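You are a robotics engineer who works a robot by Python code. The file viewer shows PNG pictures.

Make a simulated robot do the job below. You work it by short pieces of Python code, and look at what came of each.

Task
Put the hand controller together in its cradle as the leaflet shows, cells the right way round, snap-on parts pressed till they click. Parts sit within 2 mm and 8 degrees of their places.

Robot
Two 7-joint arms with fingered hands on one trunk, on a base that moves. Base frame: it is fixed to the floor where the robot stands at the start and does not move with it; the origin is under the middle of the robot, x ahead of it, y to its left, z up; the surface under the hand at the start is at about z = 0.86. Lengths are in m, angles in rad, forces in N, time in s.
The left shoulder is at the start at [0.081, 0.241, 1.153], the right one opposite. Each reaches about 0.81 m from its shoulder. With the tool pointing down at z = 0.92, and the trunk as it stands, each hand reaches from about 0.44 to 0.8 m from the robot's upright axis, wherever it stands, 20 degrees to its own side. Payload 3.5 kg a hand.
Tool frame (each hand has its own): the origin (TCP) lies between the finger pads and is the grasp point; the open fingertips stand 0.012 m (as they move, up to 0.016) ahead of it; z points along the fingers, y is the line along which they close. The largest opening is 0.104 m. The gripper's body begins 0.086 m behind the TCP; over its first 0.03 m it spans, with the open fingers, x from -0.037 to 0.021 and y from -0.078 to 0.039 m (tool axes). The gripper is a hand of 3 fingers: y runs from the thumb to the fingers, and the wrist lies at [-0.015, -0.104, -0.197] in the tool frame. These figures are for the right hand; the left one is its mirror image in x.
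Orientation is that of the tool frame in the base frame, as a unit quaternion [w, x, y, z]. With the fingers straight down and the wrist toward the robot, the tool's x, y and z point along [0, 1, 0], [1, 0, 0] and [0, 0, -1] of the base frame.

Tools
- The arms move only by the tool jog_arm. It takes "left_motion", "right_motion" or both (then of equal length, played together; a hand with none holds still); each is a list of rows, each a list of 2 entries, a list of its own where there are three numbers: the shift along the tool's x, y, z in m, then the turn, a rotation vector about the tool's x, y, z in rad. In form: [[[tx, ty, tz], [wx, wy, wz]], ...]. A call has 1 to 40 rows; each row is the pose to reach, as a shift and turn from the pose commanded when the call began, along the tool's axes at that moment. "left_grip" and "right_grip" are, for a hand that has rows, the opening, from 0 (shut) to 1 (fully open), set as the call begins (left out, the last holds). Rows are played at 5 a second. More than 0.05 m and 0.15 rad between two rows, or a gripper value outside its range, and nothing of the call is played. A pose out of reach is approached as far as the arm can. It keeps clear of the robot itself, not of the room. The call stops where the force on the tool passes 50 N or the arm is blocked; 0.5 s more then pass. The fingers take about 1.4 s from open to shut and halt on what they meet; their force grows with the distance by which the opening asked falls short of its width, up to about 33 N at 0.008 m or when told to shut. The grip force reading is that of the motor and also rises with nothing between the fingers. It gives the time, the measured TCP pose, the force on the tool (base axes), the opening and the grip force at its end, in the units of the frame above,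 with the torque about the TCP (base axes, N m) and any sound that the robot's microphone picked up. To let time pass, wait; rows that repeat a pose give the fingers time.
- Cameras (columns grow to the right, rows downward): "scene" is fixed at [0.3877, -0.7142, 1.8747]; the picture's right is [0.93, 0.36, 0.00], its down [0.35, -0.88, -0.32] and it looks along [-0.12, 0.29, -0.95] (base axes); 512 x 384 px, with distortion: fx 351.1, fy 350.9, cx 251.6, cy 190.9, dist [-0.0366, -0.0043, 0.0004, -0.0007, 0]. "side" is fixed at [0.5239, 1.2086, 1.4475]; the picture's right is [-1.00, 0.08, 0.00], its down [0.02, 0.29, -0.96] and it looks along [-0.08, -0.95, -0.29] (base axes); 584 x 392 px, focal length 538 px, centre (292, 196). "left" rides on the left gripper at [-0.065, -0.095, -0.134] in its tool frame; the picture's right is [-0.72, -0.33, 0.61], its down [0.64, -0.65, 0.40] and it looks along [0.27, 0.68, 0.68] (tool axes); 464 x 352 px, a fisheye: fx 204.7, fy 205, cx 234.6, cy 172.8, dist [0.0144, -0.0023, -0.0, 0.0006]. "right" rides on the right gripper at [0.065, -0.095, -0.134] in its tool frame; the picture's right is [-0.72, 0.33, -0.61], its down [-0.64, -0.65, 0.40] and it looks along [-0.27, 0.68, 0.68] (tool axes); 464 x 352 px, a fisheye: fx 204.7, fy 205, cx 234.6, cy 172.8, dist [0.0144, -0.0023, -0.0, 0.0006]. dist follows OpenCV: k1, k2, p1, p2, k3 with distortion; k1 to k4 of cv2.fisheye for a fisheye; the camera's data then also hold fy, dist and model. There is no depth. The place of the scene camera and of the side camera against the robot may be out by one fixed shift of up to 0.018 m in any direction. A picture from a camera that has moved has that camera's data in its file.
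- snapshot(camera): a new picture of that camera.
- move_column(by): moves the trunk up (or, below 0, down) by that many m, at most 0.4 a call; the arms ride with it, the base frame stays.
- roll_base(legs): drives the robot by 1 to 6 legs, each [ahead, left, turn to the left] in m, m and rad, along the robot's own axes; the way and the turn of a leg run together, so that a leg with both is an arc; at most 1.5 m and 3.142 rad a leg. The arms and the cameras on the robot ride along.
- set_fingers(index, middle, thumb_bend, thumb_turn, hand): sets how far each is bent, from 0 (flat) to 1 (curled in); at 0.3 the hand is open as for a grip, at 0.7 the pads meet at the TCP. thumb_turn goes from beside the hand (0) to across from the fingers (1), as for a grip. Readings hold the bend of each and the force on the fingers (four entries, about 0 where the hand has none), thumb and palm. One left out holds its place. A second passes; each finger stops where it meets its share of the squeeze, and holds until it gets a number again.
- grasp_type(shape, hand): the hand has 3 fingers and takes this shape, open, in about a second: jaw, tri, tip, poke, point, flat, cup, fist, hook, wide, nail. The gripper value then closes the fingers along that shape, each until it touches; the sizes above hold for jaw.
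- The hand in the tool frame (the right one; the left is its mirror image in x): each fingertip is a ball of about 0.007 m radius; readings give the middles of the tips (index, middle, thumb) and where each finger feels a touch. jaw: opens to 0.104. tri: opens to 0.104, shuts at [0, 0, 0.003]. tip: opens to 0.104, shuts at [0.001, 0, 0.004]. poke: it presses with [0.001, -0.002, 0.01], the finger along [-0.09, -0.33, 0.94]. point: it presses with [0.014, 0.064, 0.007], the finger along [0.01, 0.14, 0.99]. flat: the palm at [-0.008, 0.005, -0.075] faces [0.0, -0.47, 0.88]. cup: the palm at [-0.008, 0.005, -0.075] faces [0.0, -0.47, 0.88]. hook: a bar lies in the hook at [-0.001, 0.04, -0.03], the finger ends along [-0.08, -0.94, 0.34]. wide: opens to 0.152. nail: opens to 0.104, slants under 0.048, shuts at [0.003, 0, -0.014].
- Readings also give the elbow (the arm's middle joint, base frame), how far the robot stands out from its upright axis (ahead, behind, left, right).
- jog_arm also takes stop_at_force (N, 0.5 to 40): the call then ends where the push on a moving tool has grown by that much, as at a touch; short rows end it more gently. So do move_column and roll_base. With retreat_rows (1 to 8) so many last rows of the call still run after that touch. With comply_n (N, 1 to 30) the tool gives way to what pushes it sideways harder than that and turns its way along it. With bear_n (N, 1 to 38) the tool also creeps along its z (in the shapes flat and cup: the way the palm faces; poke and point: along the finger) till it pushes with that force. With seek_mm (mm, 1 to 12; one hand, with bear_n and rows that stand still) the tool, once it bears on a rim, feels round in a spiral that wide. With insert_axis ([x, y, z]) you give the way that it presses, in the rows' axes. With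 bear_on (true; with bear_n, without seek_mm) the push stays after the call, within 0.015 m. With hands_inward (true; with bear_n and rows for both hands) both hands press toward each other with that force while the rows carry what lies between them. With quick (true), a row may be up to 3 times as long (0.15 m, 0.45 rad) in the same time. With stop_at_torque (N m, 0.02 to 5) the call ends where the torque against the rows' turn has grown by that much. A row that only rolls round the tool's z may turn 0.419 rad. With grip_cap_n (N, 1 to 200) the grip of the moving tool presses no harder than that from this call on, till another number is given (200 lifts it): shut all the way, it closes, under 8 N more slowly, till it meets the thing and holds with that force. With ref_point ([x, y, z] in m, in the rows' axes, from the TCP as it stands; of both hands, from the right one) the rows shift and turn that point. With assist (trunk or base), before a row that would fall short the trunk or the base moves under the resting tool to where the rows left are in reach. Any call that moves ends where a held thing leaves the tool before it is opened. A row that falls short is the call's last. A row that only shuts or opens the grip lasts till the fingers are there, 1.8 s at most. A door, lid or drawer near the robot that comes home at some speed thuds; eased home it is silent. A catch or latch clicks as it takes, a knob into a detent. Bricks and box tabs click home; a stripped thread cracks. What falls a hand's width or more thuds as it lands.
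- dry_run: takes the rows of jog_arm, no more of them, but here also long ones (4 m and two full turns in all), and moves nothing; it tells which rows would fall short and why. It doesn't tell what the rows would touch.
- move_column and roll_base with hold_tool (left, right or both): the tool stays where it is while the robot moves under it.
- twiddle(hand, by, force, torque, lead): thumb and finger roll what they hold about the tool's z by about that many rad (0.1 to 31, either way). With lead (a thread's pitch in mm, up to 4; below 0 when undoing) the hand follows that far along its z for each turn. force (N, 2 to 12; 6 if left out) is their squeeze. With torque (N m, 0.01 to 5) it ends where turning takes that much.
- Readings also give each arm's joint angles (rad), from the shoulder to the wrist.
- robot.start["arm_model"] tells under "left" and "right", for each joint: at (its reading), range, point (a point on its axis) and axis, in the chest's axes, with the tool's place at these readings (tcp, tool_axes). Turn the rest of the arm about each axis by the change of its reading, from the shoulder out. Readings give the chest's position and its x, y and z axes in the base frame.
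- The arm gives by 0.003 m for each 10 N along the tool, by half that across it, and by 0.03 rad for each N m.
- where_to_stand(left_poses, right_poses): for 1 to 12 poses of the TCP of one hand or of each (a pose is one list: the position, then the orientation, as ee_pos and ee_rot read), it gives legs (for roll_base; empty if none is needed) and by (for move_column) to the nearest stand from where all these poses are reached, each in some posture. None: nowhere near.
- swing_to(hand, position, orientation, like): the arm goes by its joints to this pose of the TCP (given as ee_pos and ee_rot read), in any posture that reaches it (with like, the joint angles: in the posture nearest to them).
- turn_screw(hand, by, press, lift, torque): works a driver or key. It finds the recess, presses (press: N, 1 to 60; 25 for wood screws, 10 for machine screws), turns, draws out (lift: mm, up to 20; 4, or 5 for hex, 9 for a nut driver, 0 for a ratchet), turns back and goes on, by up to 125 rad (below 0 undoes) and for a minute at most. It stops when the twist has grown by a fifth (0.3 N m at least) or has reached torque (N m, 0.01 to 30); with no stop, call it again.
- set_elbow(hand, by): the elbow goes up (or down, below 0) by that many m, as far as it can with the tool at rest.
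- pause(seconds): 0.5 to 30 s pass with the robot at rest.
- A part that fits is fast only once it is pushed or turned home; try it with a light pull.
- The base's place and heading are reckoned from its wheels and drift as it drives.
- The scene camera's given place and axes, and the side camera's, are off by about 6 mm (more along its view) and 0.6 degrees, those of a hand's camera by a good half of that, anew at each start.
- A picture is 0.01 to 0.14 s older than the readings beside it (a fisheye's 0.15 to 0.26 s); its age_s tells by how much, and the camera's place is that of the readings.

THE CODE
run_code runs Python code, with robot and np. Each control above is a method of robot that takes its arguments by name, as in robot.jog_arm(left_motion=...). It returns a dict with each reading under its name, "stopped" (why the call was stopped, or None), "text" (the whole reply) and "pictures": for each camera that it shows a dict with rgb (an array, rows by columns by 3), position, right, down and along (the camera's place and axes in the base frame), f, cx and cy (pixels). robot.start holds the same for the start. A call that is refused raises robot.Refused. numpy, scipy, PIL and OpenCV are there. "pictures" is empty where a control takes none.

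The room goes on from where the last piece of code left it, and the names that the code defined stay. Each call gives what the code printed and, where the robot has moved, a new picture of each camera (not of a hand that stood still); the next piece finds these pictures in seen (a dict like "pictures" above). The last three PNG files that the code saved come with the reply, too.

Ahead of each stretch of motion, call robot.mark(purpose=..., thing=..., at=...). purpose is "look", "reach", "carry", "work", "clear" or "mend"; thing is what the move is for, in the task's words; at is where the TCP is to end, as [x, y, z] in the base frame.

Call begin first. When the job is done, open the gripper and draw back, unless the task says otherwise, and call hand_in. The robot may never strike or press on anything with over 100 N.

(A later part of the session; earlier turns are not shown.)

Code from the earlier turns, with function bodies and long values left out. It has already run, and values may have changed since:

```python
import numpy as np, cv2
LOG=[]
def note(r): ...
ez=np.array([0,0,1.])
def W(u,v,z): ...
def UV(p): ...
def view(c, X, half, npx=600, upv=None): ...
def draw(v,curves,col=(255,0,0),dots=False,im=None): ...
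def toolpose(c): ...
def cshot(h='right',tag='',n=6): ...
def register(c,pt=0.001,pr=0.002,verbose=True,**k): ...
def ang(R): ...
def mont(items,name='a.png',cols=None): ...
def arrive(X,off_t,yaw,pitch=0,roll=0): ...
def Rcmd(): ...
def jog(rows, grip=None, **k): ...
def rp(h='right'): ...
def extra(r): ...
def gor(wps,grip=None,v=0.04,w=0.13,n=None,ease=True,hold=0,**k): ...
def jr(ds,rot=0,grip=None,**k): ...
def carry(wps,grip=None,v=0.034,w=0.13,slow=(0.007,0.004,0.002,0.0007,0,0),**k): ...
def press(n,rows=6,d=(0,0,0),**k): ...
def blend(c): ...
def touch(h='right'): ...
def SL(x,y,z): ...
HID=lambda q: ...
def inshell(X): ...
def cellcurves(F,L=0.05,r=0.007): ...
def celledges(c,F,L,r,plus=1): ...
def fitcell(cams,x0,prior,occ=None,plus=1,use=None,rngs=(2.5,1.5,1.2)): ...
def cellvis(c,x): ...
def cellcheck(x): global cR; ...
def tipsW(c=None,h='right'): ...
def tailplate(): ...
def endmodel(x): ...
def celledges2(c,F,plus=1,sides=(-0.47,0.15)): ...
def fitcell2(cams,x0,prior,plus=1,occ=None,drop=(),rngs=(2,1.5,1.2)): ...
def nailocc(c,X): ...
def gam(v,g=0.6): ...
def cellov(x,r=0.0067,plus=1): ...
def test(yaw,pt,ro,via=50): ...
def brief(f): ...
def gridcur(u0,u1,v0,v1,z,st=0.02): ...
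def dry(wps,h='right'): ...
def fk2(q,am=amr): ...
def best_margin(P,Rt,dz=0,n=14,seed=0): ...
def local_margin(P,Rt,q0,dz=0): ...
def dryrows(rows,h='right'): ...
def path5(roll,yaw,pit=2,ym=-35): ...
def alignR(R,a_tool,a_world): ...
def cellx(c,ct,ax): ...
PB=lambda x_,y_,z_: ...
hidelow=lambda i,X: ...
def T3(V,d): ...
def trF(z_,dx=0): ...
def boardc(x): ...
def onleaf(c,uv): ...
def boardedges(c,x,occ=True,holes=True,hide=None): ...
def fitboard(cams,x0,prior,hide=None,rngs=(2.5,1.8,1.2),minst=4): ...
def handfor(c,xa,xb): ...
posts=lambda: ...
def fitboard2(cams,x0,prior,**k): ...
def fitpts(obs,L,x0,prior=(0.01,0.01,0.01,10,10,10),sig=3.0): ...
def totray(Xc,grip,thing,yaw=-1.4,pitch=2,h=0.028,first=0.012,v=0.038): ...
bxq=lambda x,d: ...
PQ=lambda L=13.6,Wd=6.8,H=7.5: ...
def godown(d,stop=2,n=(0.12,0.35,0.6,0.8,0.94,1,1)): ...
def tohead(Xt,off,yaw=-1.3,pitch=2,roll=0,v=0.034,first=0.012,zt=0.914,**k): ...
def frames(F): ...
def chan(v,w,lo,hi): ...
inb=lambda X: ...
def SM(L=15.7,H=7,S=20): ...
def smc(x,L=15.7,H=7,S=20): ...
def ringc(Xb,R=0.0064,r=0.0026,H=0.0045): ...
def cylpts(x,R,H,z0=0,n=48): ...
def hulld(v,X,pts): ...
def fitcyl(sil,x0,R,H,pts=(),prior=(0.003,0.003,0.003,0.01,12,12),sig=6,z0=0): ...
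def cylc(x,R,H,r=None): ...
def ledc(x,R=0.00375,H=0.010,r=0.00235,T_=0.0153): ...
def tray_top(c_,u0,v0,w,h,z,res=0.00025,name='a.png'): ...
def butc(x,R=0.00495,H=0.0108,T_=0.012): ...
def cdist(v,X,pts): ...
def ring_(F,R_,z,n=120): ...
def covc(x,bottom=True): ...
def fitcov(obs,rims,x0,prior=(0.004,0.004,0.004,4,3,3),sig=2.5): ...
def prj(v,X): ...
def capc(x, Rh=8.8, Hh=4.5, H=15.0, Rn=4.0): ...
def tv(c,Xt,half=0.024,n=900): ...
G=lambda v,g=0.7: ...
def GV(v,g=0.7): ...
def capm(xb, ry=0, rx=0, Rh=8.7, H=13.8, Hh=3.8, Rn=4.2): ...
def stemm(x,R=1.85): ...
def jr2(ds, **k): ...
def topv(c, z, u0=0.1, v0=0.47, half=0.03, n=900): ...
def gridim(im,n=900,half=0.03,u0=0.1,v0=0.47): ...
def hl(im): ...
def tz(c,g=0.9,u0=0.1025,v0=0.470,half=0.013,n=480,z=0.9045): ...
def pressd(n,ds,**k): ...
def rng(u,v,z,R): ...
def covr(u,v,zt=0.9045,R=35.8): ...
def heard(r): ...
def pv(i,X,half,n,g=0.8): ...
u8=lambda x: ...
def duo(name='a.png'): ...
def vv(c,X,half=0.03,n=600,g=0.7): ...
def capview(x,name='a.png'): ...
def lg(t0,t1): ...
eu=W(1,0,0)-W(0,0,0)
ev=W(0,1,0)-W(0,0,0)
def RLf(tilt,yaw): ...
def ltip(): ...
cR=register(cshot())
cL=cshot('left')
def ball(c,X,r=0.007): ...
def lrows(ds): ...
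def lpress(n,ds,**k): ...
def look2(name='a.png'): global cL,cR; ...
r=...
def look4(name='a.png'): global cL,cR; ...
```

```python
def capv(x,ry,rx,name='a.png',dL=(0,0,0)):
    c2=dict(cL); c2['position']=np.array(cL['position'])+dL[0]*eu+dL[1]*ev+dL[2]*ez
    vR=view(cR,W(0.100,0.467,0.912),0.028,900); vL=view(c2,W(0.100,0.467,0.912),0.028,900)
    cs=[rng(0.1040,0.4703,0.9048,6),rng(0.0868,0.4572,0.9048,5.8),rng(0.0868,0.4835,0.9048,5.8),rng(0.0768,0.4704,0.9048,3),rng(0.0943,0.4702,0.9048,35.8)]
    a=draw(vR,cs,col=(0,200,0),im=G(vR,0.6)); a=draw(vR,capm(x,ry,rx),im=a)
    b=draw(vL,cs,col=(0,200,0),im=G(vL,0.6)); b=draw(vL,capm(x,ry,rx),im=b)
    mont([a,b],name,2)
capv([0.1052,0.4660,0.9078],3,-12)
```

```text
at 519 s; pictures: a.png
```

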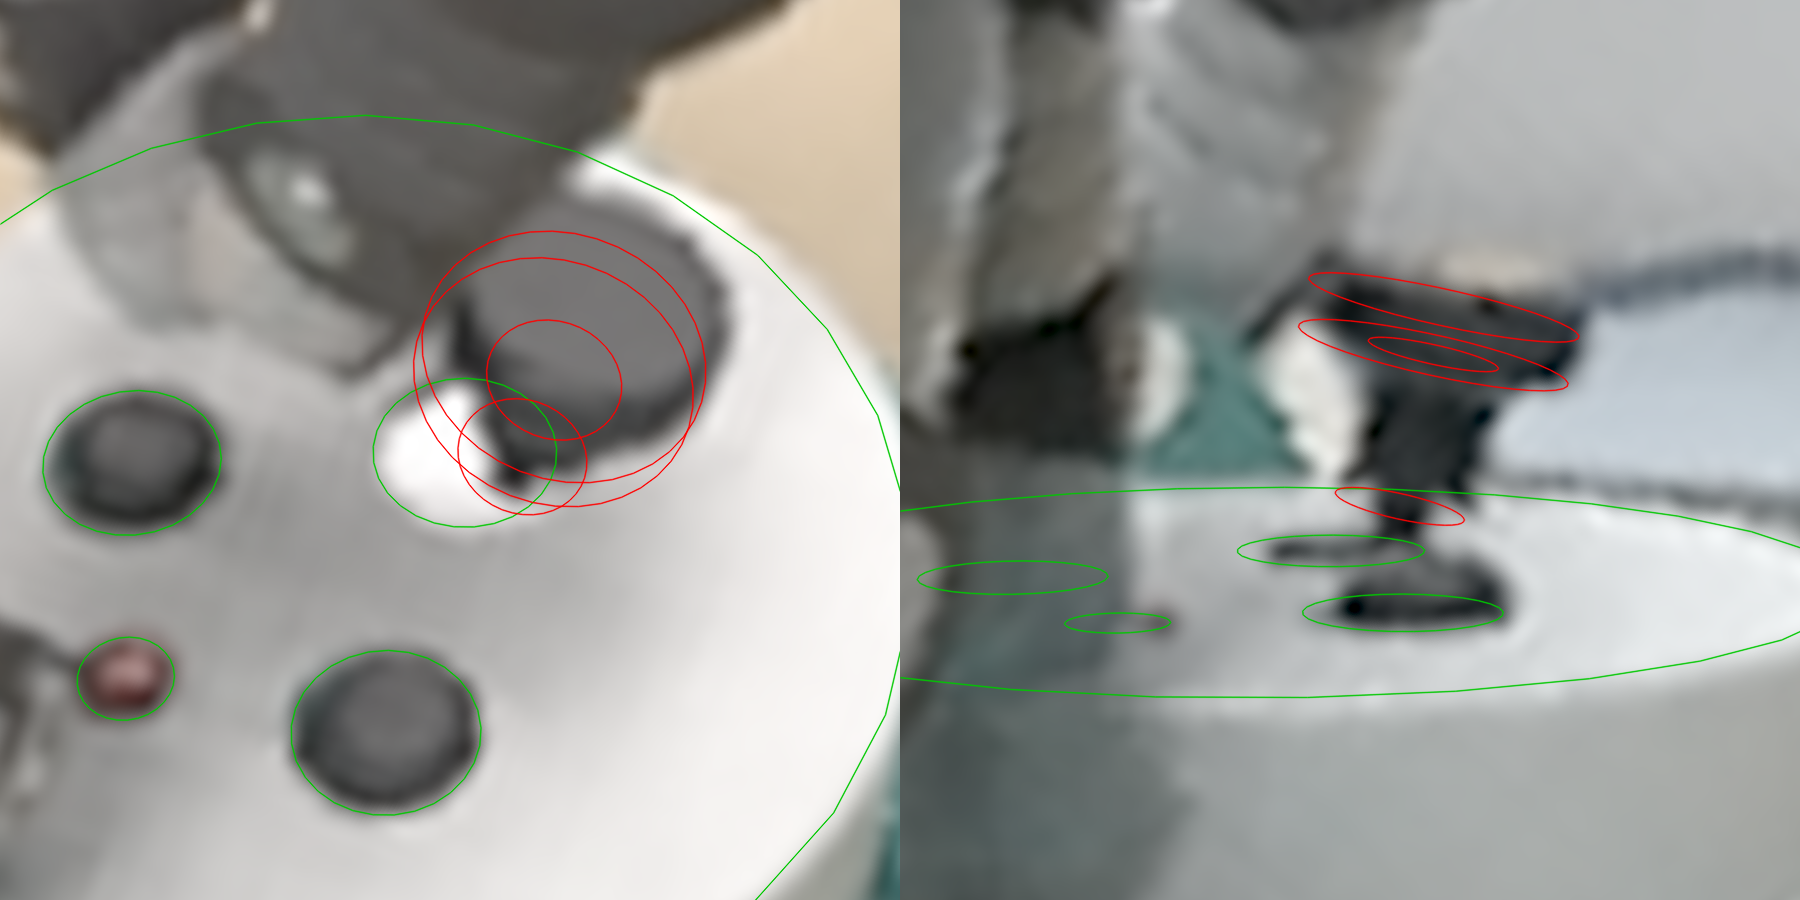

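```python
capv([0.1060,0.4672,0.9088],12,-9,dL=(-0.0006,0.0011,0.0003))
mont([vv(cR,W(0.105,0.468,0.907),0.012,900,0.4),vv(cL,W(0.105,0.467,0.909),0.012,900,0.4)],'b.png',2)
```

```text
at 519 s; pictures: a.png, b.png
```

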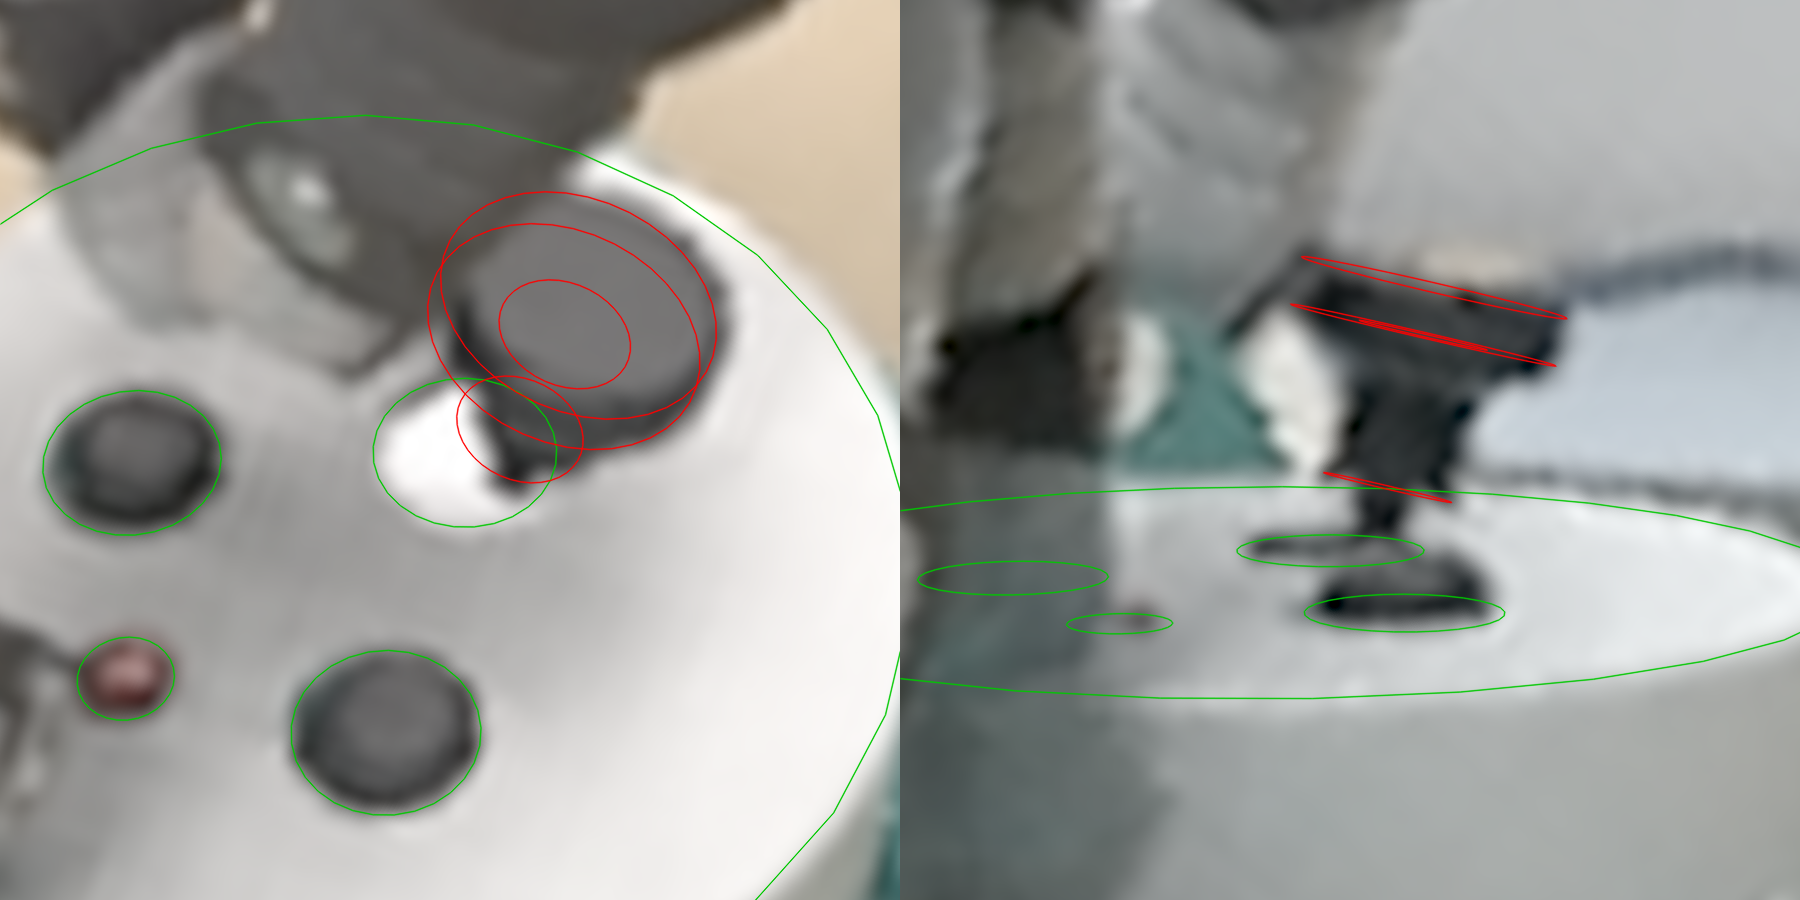

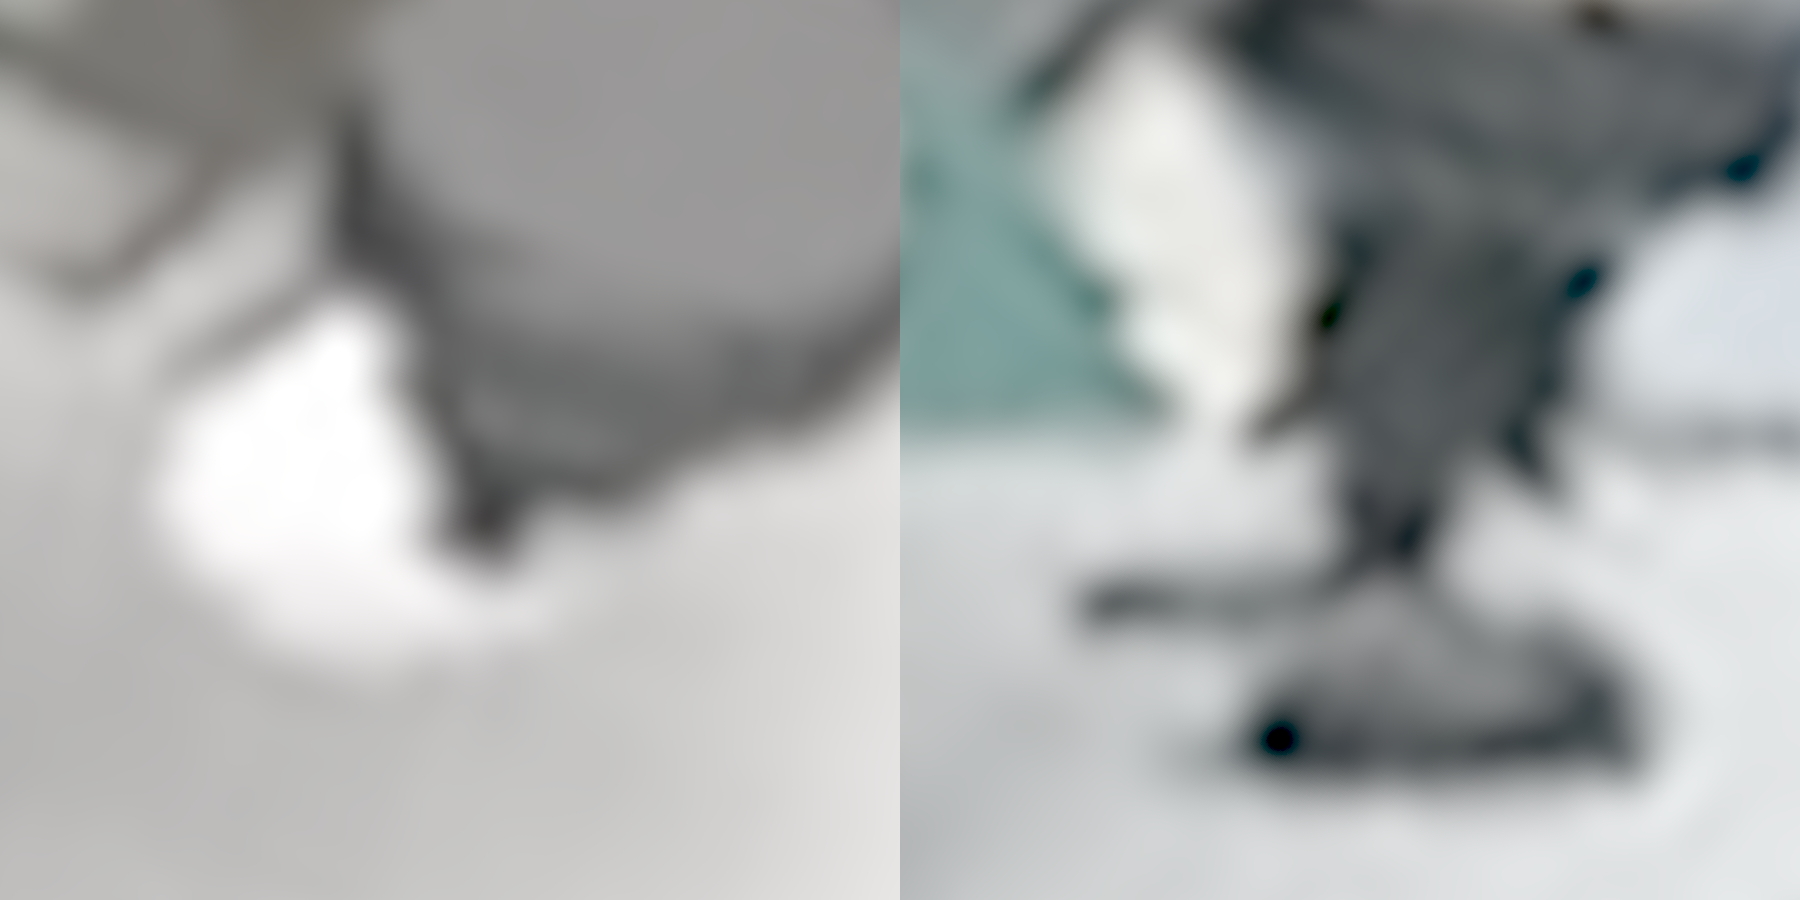

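```python
from scipy.spatial.transform import Rotation as Rot
for r_ in LOG:
    if 424<r_['t']<441 or 458<r_['t']<462:
        q=r_['right_ee_rot']; R=Rot.from_quat([q[1],q[2],q[3],q[0]]).as_matrix()
        print(r_['t'],np.round(UV(np.array(r_['right_ee_pos'])),4),np.round(ang(R),1),r_['right_opening'],r_['right_fingertips'],r_.get('right_touch'))
print(brief(arrive)); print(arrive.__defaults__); print(brief(godown)); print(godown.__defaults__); print(brief(gor))
```

```text
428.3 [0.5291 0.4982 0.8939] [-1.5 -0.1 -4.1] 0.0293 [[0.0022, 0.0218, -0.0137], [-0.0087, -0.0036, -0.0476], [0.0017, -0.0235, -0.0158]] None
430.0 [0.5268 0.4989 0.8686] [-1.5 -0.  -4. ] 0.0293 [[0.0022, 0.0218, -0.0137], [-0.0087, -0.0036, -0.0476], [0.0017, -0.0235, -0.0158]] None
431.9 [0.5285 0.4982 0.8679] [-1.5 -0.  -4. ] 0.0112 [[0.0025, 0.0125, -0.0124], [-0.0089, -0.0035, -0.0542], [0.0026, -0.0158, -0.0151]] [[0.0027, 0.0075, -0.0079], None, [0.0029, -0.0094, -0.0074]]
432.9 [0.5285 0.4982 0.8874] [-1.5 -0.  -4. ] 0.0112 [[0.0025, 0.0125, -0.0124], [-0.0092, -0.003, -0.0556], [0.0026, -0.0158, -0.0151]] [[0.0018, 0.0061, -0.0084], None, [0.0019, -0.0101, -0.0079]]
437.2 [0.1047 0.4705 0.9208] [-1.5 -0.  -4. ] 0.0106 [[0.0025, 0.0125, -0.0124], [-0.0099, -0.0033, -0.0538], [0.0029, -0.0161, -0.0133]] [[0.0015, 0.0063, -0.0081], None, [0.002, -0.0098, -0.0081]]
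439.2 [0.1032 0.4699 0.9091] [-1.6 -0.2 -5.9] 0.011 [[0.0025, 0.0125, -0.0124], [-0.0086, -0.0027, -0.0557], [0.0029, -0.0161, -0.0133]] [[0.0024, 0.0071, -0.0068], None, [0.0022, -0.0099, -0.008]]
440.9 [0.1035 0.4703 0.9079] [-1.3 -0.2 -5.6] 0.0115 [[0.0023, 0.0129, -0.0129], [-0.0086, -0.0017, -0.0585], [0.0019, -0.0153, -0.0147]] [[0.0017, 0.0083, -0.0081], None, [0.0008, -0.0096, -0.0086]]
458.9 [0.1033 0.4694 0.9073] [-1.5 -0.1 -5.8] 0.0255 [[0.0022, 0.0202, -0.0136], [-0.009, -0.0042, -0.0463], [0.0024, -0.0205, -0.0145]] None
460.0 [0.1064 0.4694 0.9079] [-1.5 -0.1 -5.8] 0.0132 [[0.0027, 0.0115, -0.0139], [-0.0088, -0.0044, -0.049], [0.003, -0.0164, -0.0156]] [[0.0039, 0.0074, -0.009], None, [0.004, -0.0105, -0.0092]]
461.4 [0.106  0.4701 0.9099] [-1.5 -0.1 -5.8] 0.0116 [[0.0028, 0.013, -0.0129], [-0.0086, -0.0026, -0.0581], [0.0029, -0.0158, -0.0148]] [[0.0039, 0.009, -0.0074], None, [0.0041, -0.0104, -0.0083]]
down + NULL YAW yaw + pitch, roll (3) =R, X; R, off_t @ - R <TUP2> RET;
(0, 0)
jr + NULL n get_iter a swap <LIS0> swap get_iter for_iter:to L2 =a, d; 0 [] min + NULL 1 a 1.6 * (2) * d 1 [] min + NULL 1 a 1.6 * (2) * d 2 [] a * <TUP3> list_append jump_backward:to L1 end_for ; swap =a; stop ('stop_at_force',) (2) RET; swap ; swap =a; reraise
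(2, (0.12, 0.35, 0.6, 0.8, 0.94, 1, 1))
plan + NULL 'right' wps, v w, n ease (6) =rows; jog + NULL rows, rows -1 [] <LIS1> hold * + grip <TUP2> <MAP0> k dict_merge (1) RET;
at 519 s; pictures: none, as the robot has not moved
```

```python
OC=np.array([0.0024,-0.0014,-0.008])
Xc=W(0.1091,0.4648,0.9198)
pT,RT=arrive(Xc,OC,-1.5,0,-2)
robot.mark(purpose='mend',thing='stick cap',at=list(pT))
r=jr([(0,0.0005,0.004),(0.002,-0.001,0.009),(0.005,-0.004,0.0125)])
r=note(robot.grasp_type(shape='nail',hand='right'))
r=gor([(pT+ez*0.016,RT),(pT+ez*0.011,RT)],0.3,0.008,hold=3,grip_cap_n=4)
def look5(X=None,name='a.png',extra=True):
    global cR,cL
    cR=register(cshot()); cL=cshot('left')
    cL['position']=np.array(cL['position'])-0.0006*eu+0.0011*ev+0.0003*ez
    p,R=toolpose(cR); g=p+R@OC
    print('grip pt',np.round(UV(g),4))
    X=W(0.104,0.469,0.914) if X is None else X
    vR=view(cR,X,0.026,900); vL=view(cL,X,0.026,900)
    ln=np.array([g,g-ez*0.02])
    cs=[rng(0.1040,0.4703,0.9048,6),rng(0.0868,0.4572,0.9048,5.8)]
    a=draw(vR,[ln,g[None]],im=draw(vR,cs,col=(0,200,0),im=G(vR,0.55))) if extra else G(vR,0.55)
    b=draw(vL,[ln,g[None]],im=draw(vL,cs,col=(0,200,0),im=G(vL,0.55))) if extra else G(vL,0.55)
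    mont([a,b,u8(gridim(topv(cR,0.9045)))],name,2)
look5()
```

```text
t 520.1 uvz [0.1038 0.4727 0.9409] ang [-1.6  0.9  0.5] F [ 0.1 -0.8  0.6] open 0.0003 ff 0.0 0.0 0.0 
t 524.3 uvz [0.1128 0.4669 0.9228] ang [-1.6  1.9 -0.1] F [ 0.9 -0.1 -0.1] open 0.0303 ff 0.0 0.1 0.0 
reg n 58 rms px 0.07 d [ 0.3 -0.1  0.7 -0.1 -0.8 -0.4] tcp [0.1131 0.4678 0.9222]
grip pt [0.1104 0.4665 0.9301]
at 524 s; pictures: scene, right, side, a.png
```

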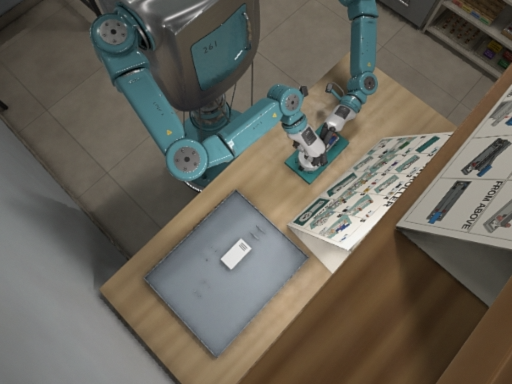

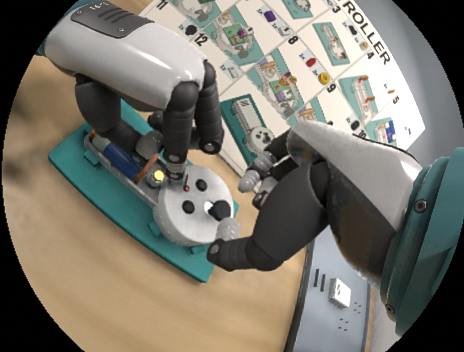

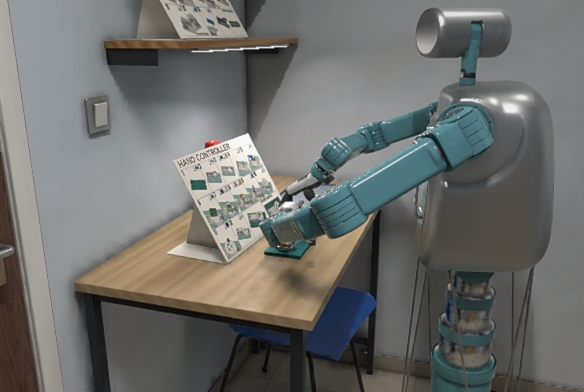

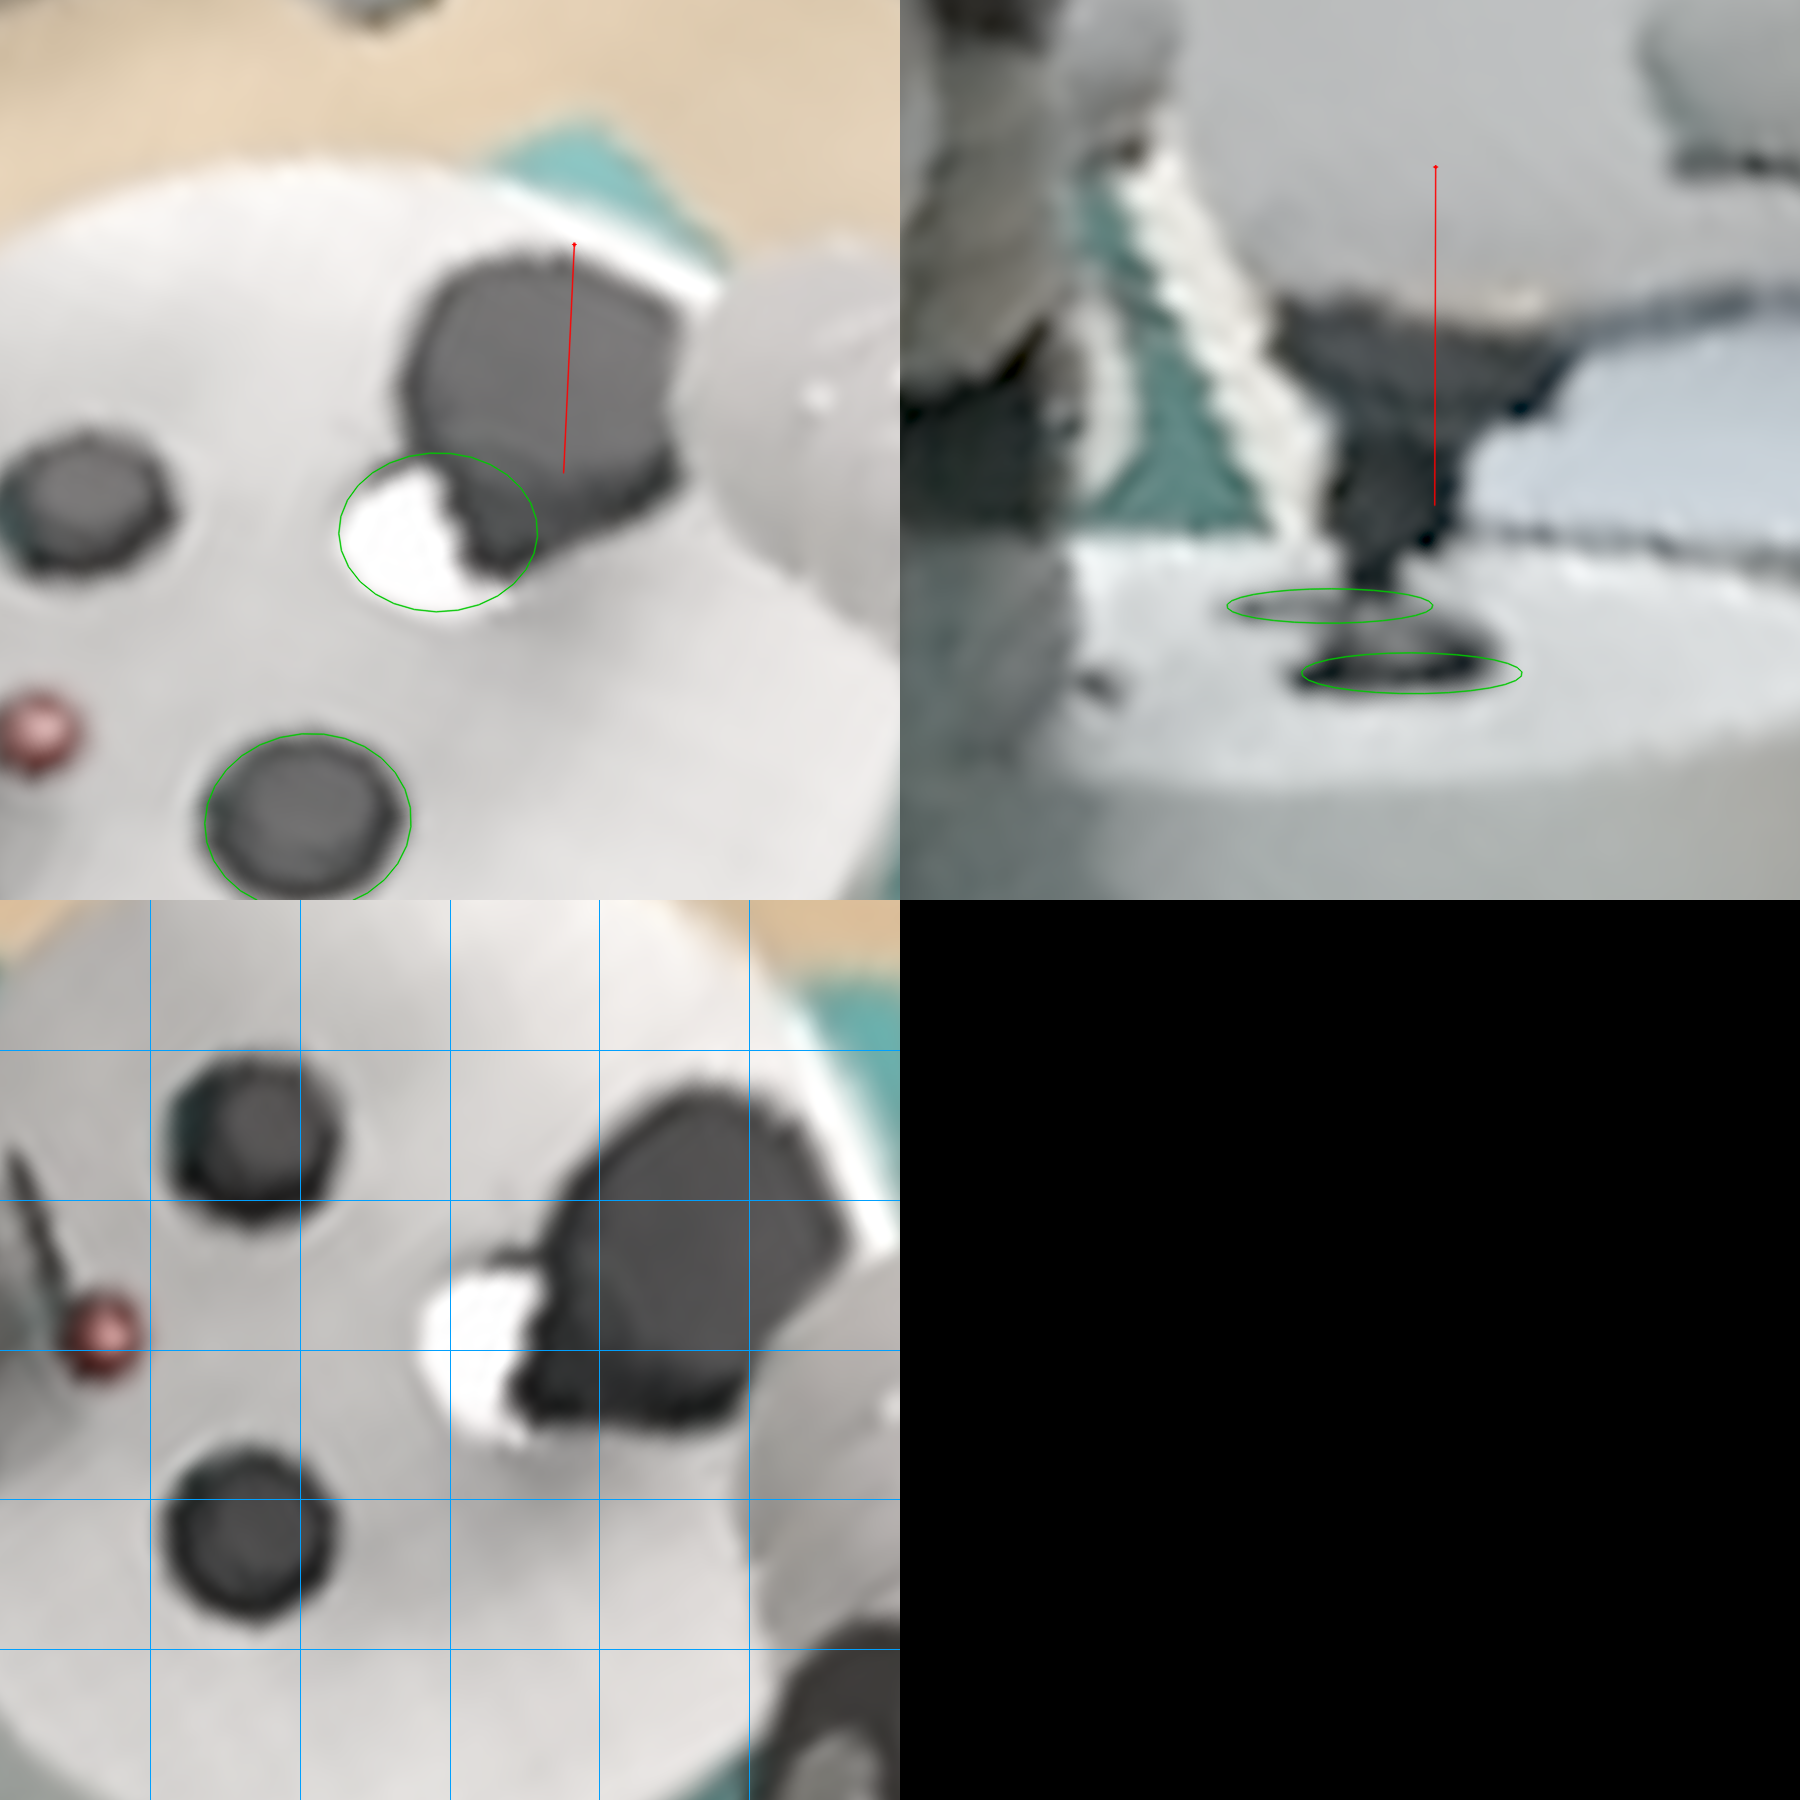

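```python
r=jr([(-0.0012,-0.0005,-0.003),(-0.002,-0.0009,-0.007),(-0.002,-0.0009,-0.0098),(-0.002,-0.0009,-0.0104),(-0.002,-0.0009,-0.0104)],grip=0.25)
look5(name='b.png')
```

```text
t 525.7 uvz [0.1112 0.4668 0.9112] ang [-1.6  1.9 -0.1] F [ 0.2  0.1 -0.1] open 0.0258 ff 0.0 0.0 0.0 
reg n 53 rms px 0.07 d [-0.1 -0.2 -0.1 -0.7  0.1  1. ] tcp [0.1117 0.4677 0.9108]
grip pt [0.109  0.4663 0.9187]
at 526 s; pictures: scene, right, side, b.png
```

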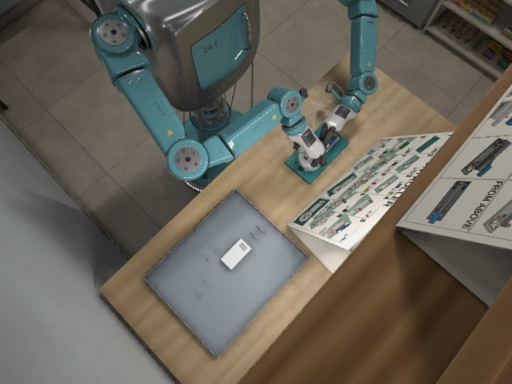

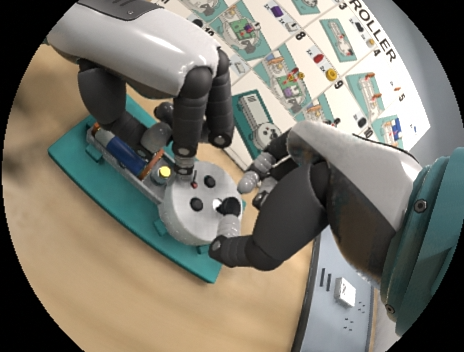

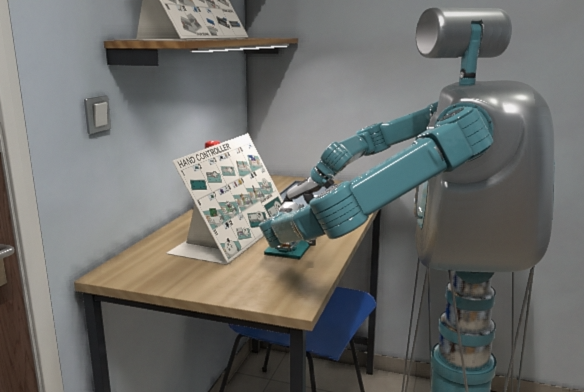

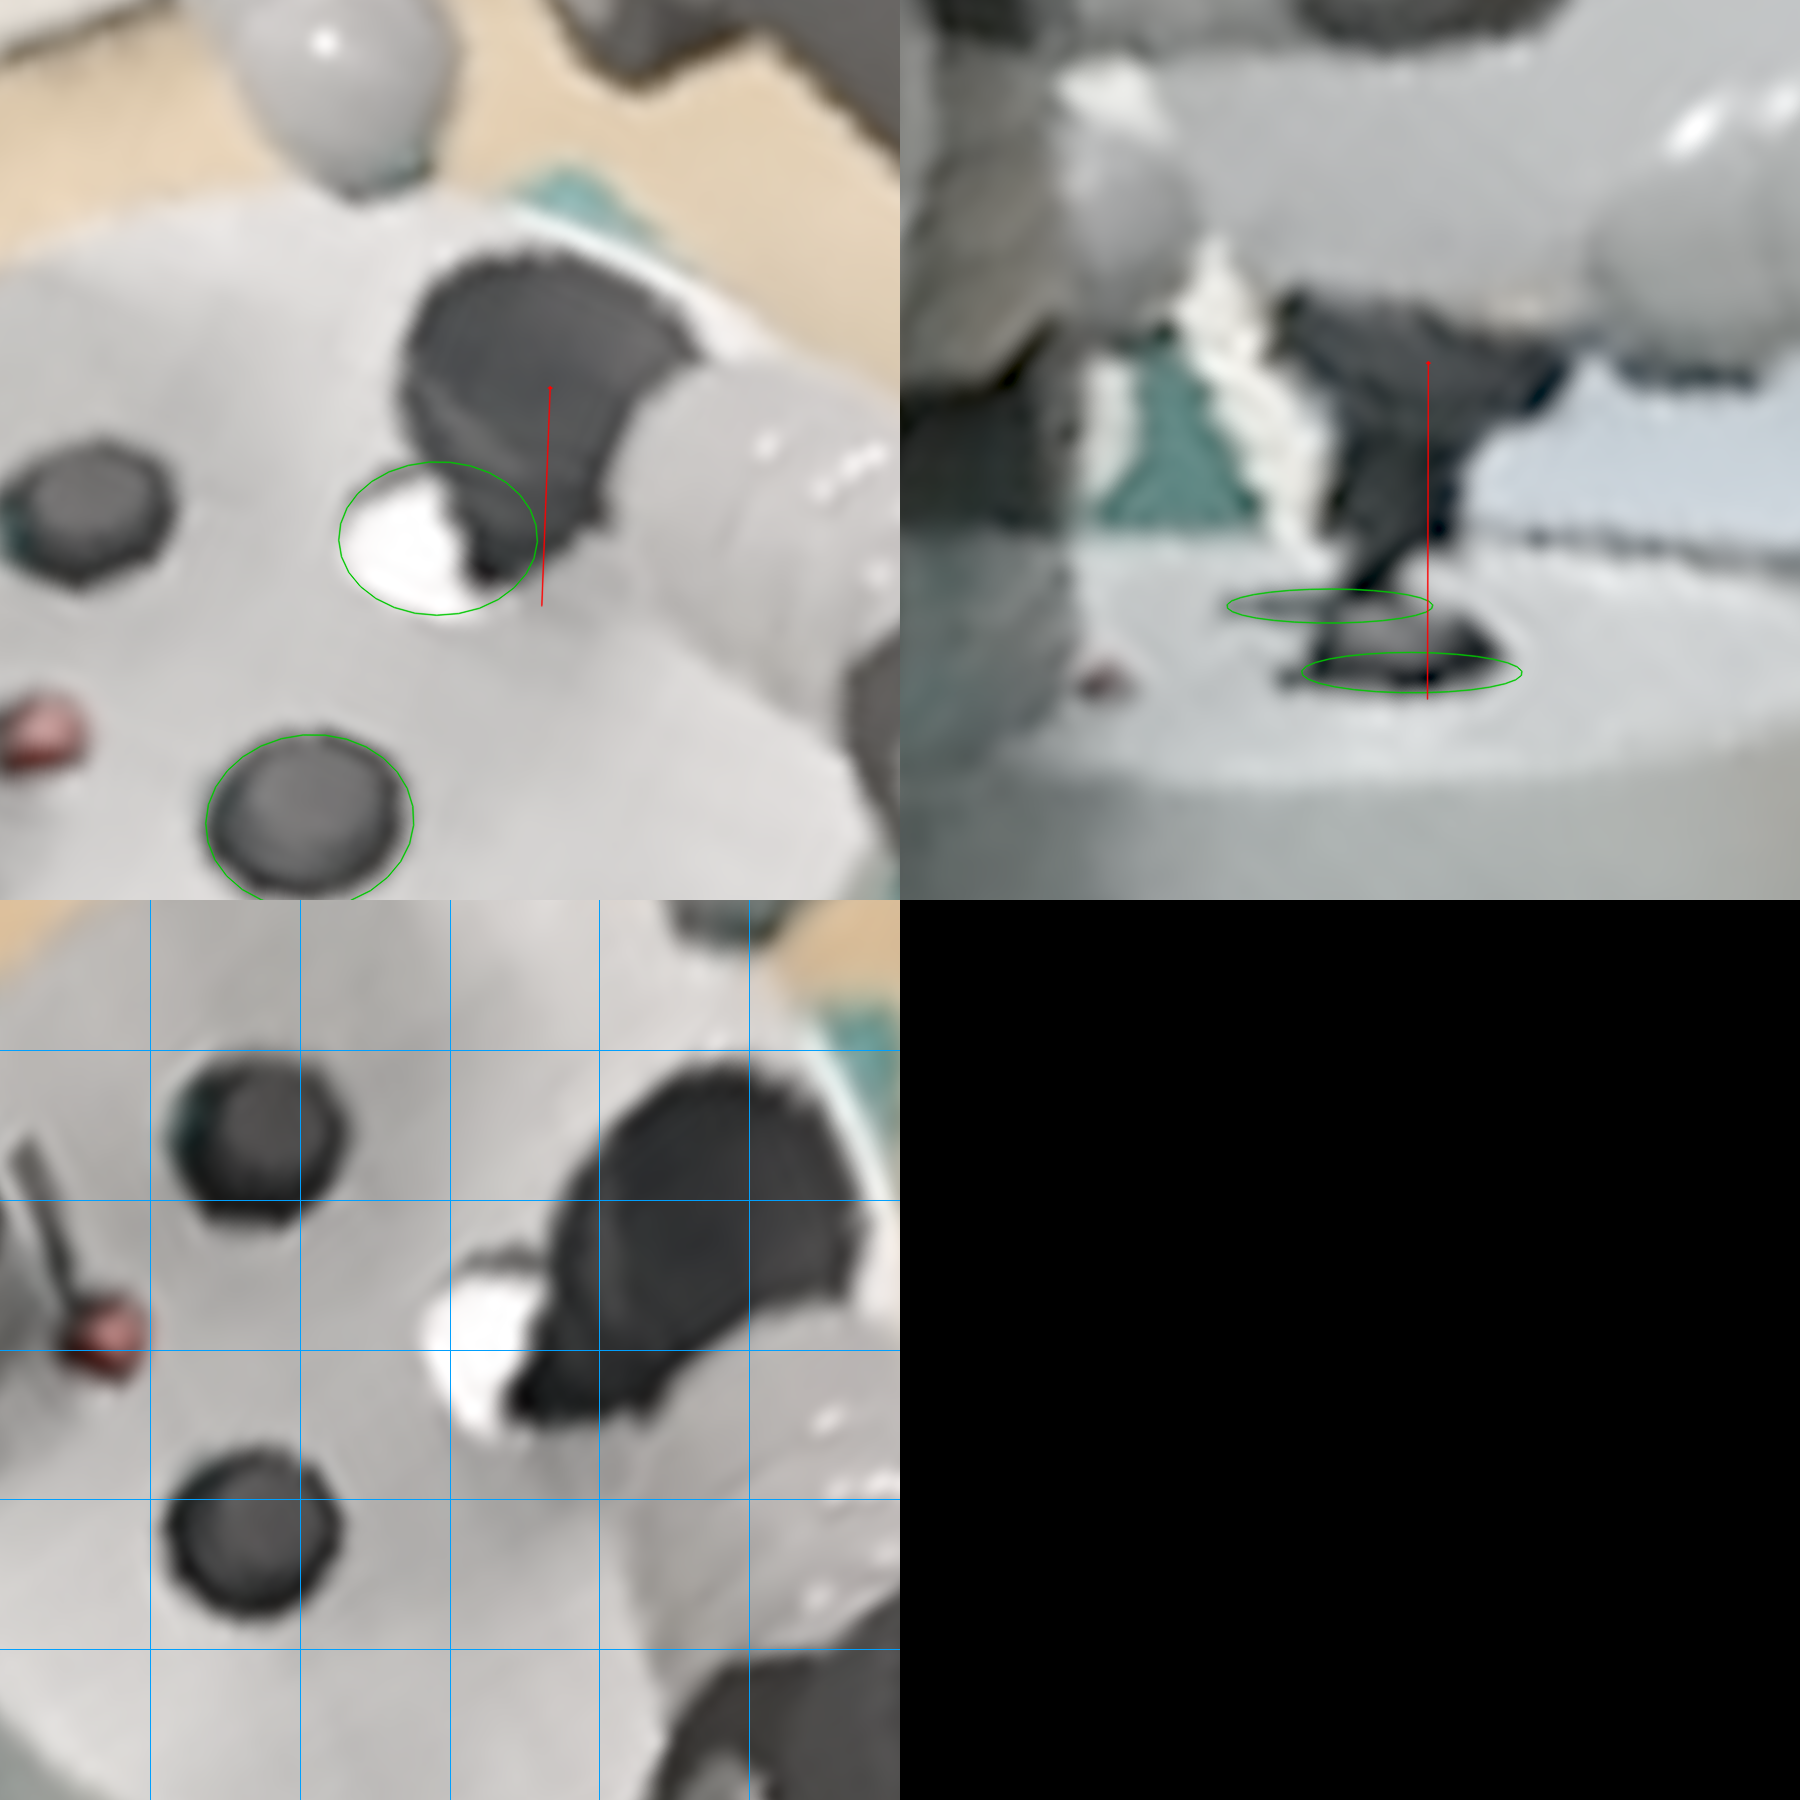

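```python
r=jr([(-0.0004,0,0)]*6,grip=0,grip_cap_n=4.5)
heard(r); print(r['right_touch'],r['right_fingertips'])
look5()
```

```text
t 528.1 uvz [0.1096 0.4671 0.9124] ang [-1.6  1.9 -0.1] F [0.5 1.7 1.7] open 0.0068 ff 3.3 0.1 1.2 
[[0.0034, 0.0038, -0.0081], None, [0.0032, -0.0056, -0.0083]] [[0.0028, 0.0088, -0.0147], [-0.0088, -0.0032, -0.0563], [0.0029, -0.01, -0.0154]]
reg n 53 rms px 0.06 d [-0.2  0.6  0.9 -0.1 -1.2 -0.6] tcp [0.1115 0.4681 0.9118]
grip pt [0.1088 0.4668 0.9197]
at 528 s; pictures: scene, right, side, a.png
```

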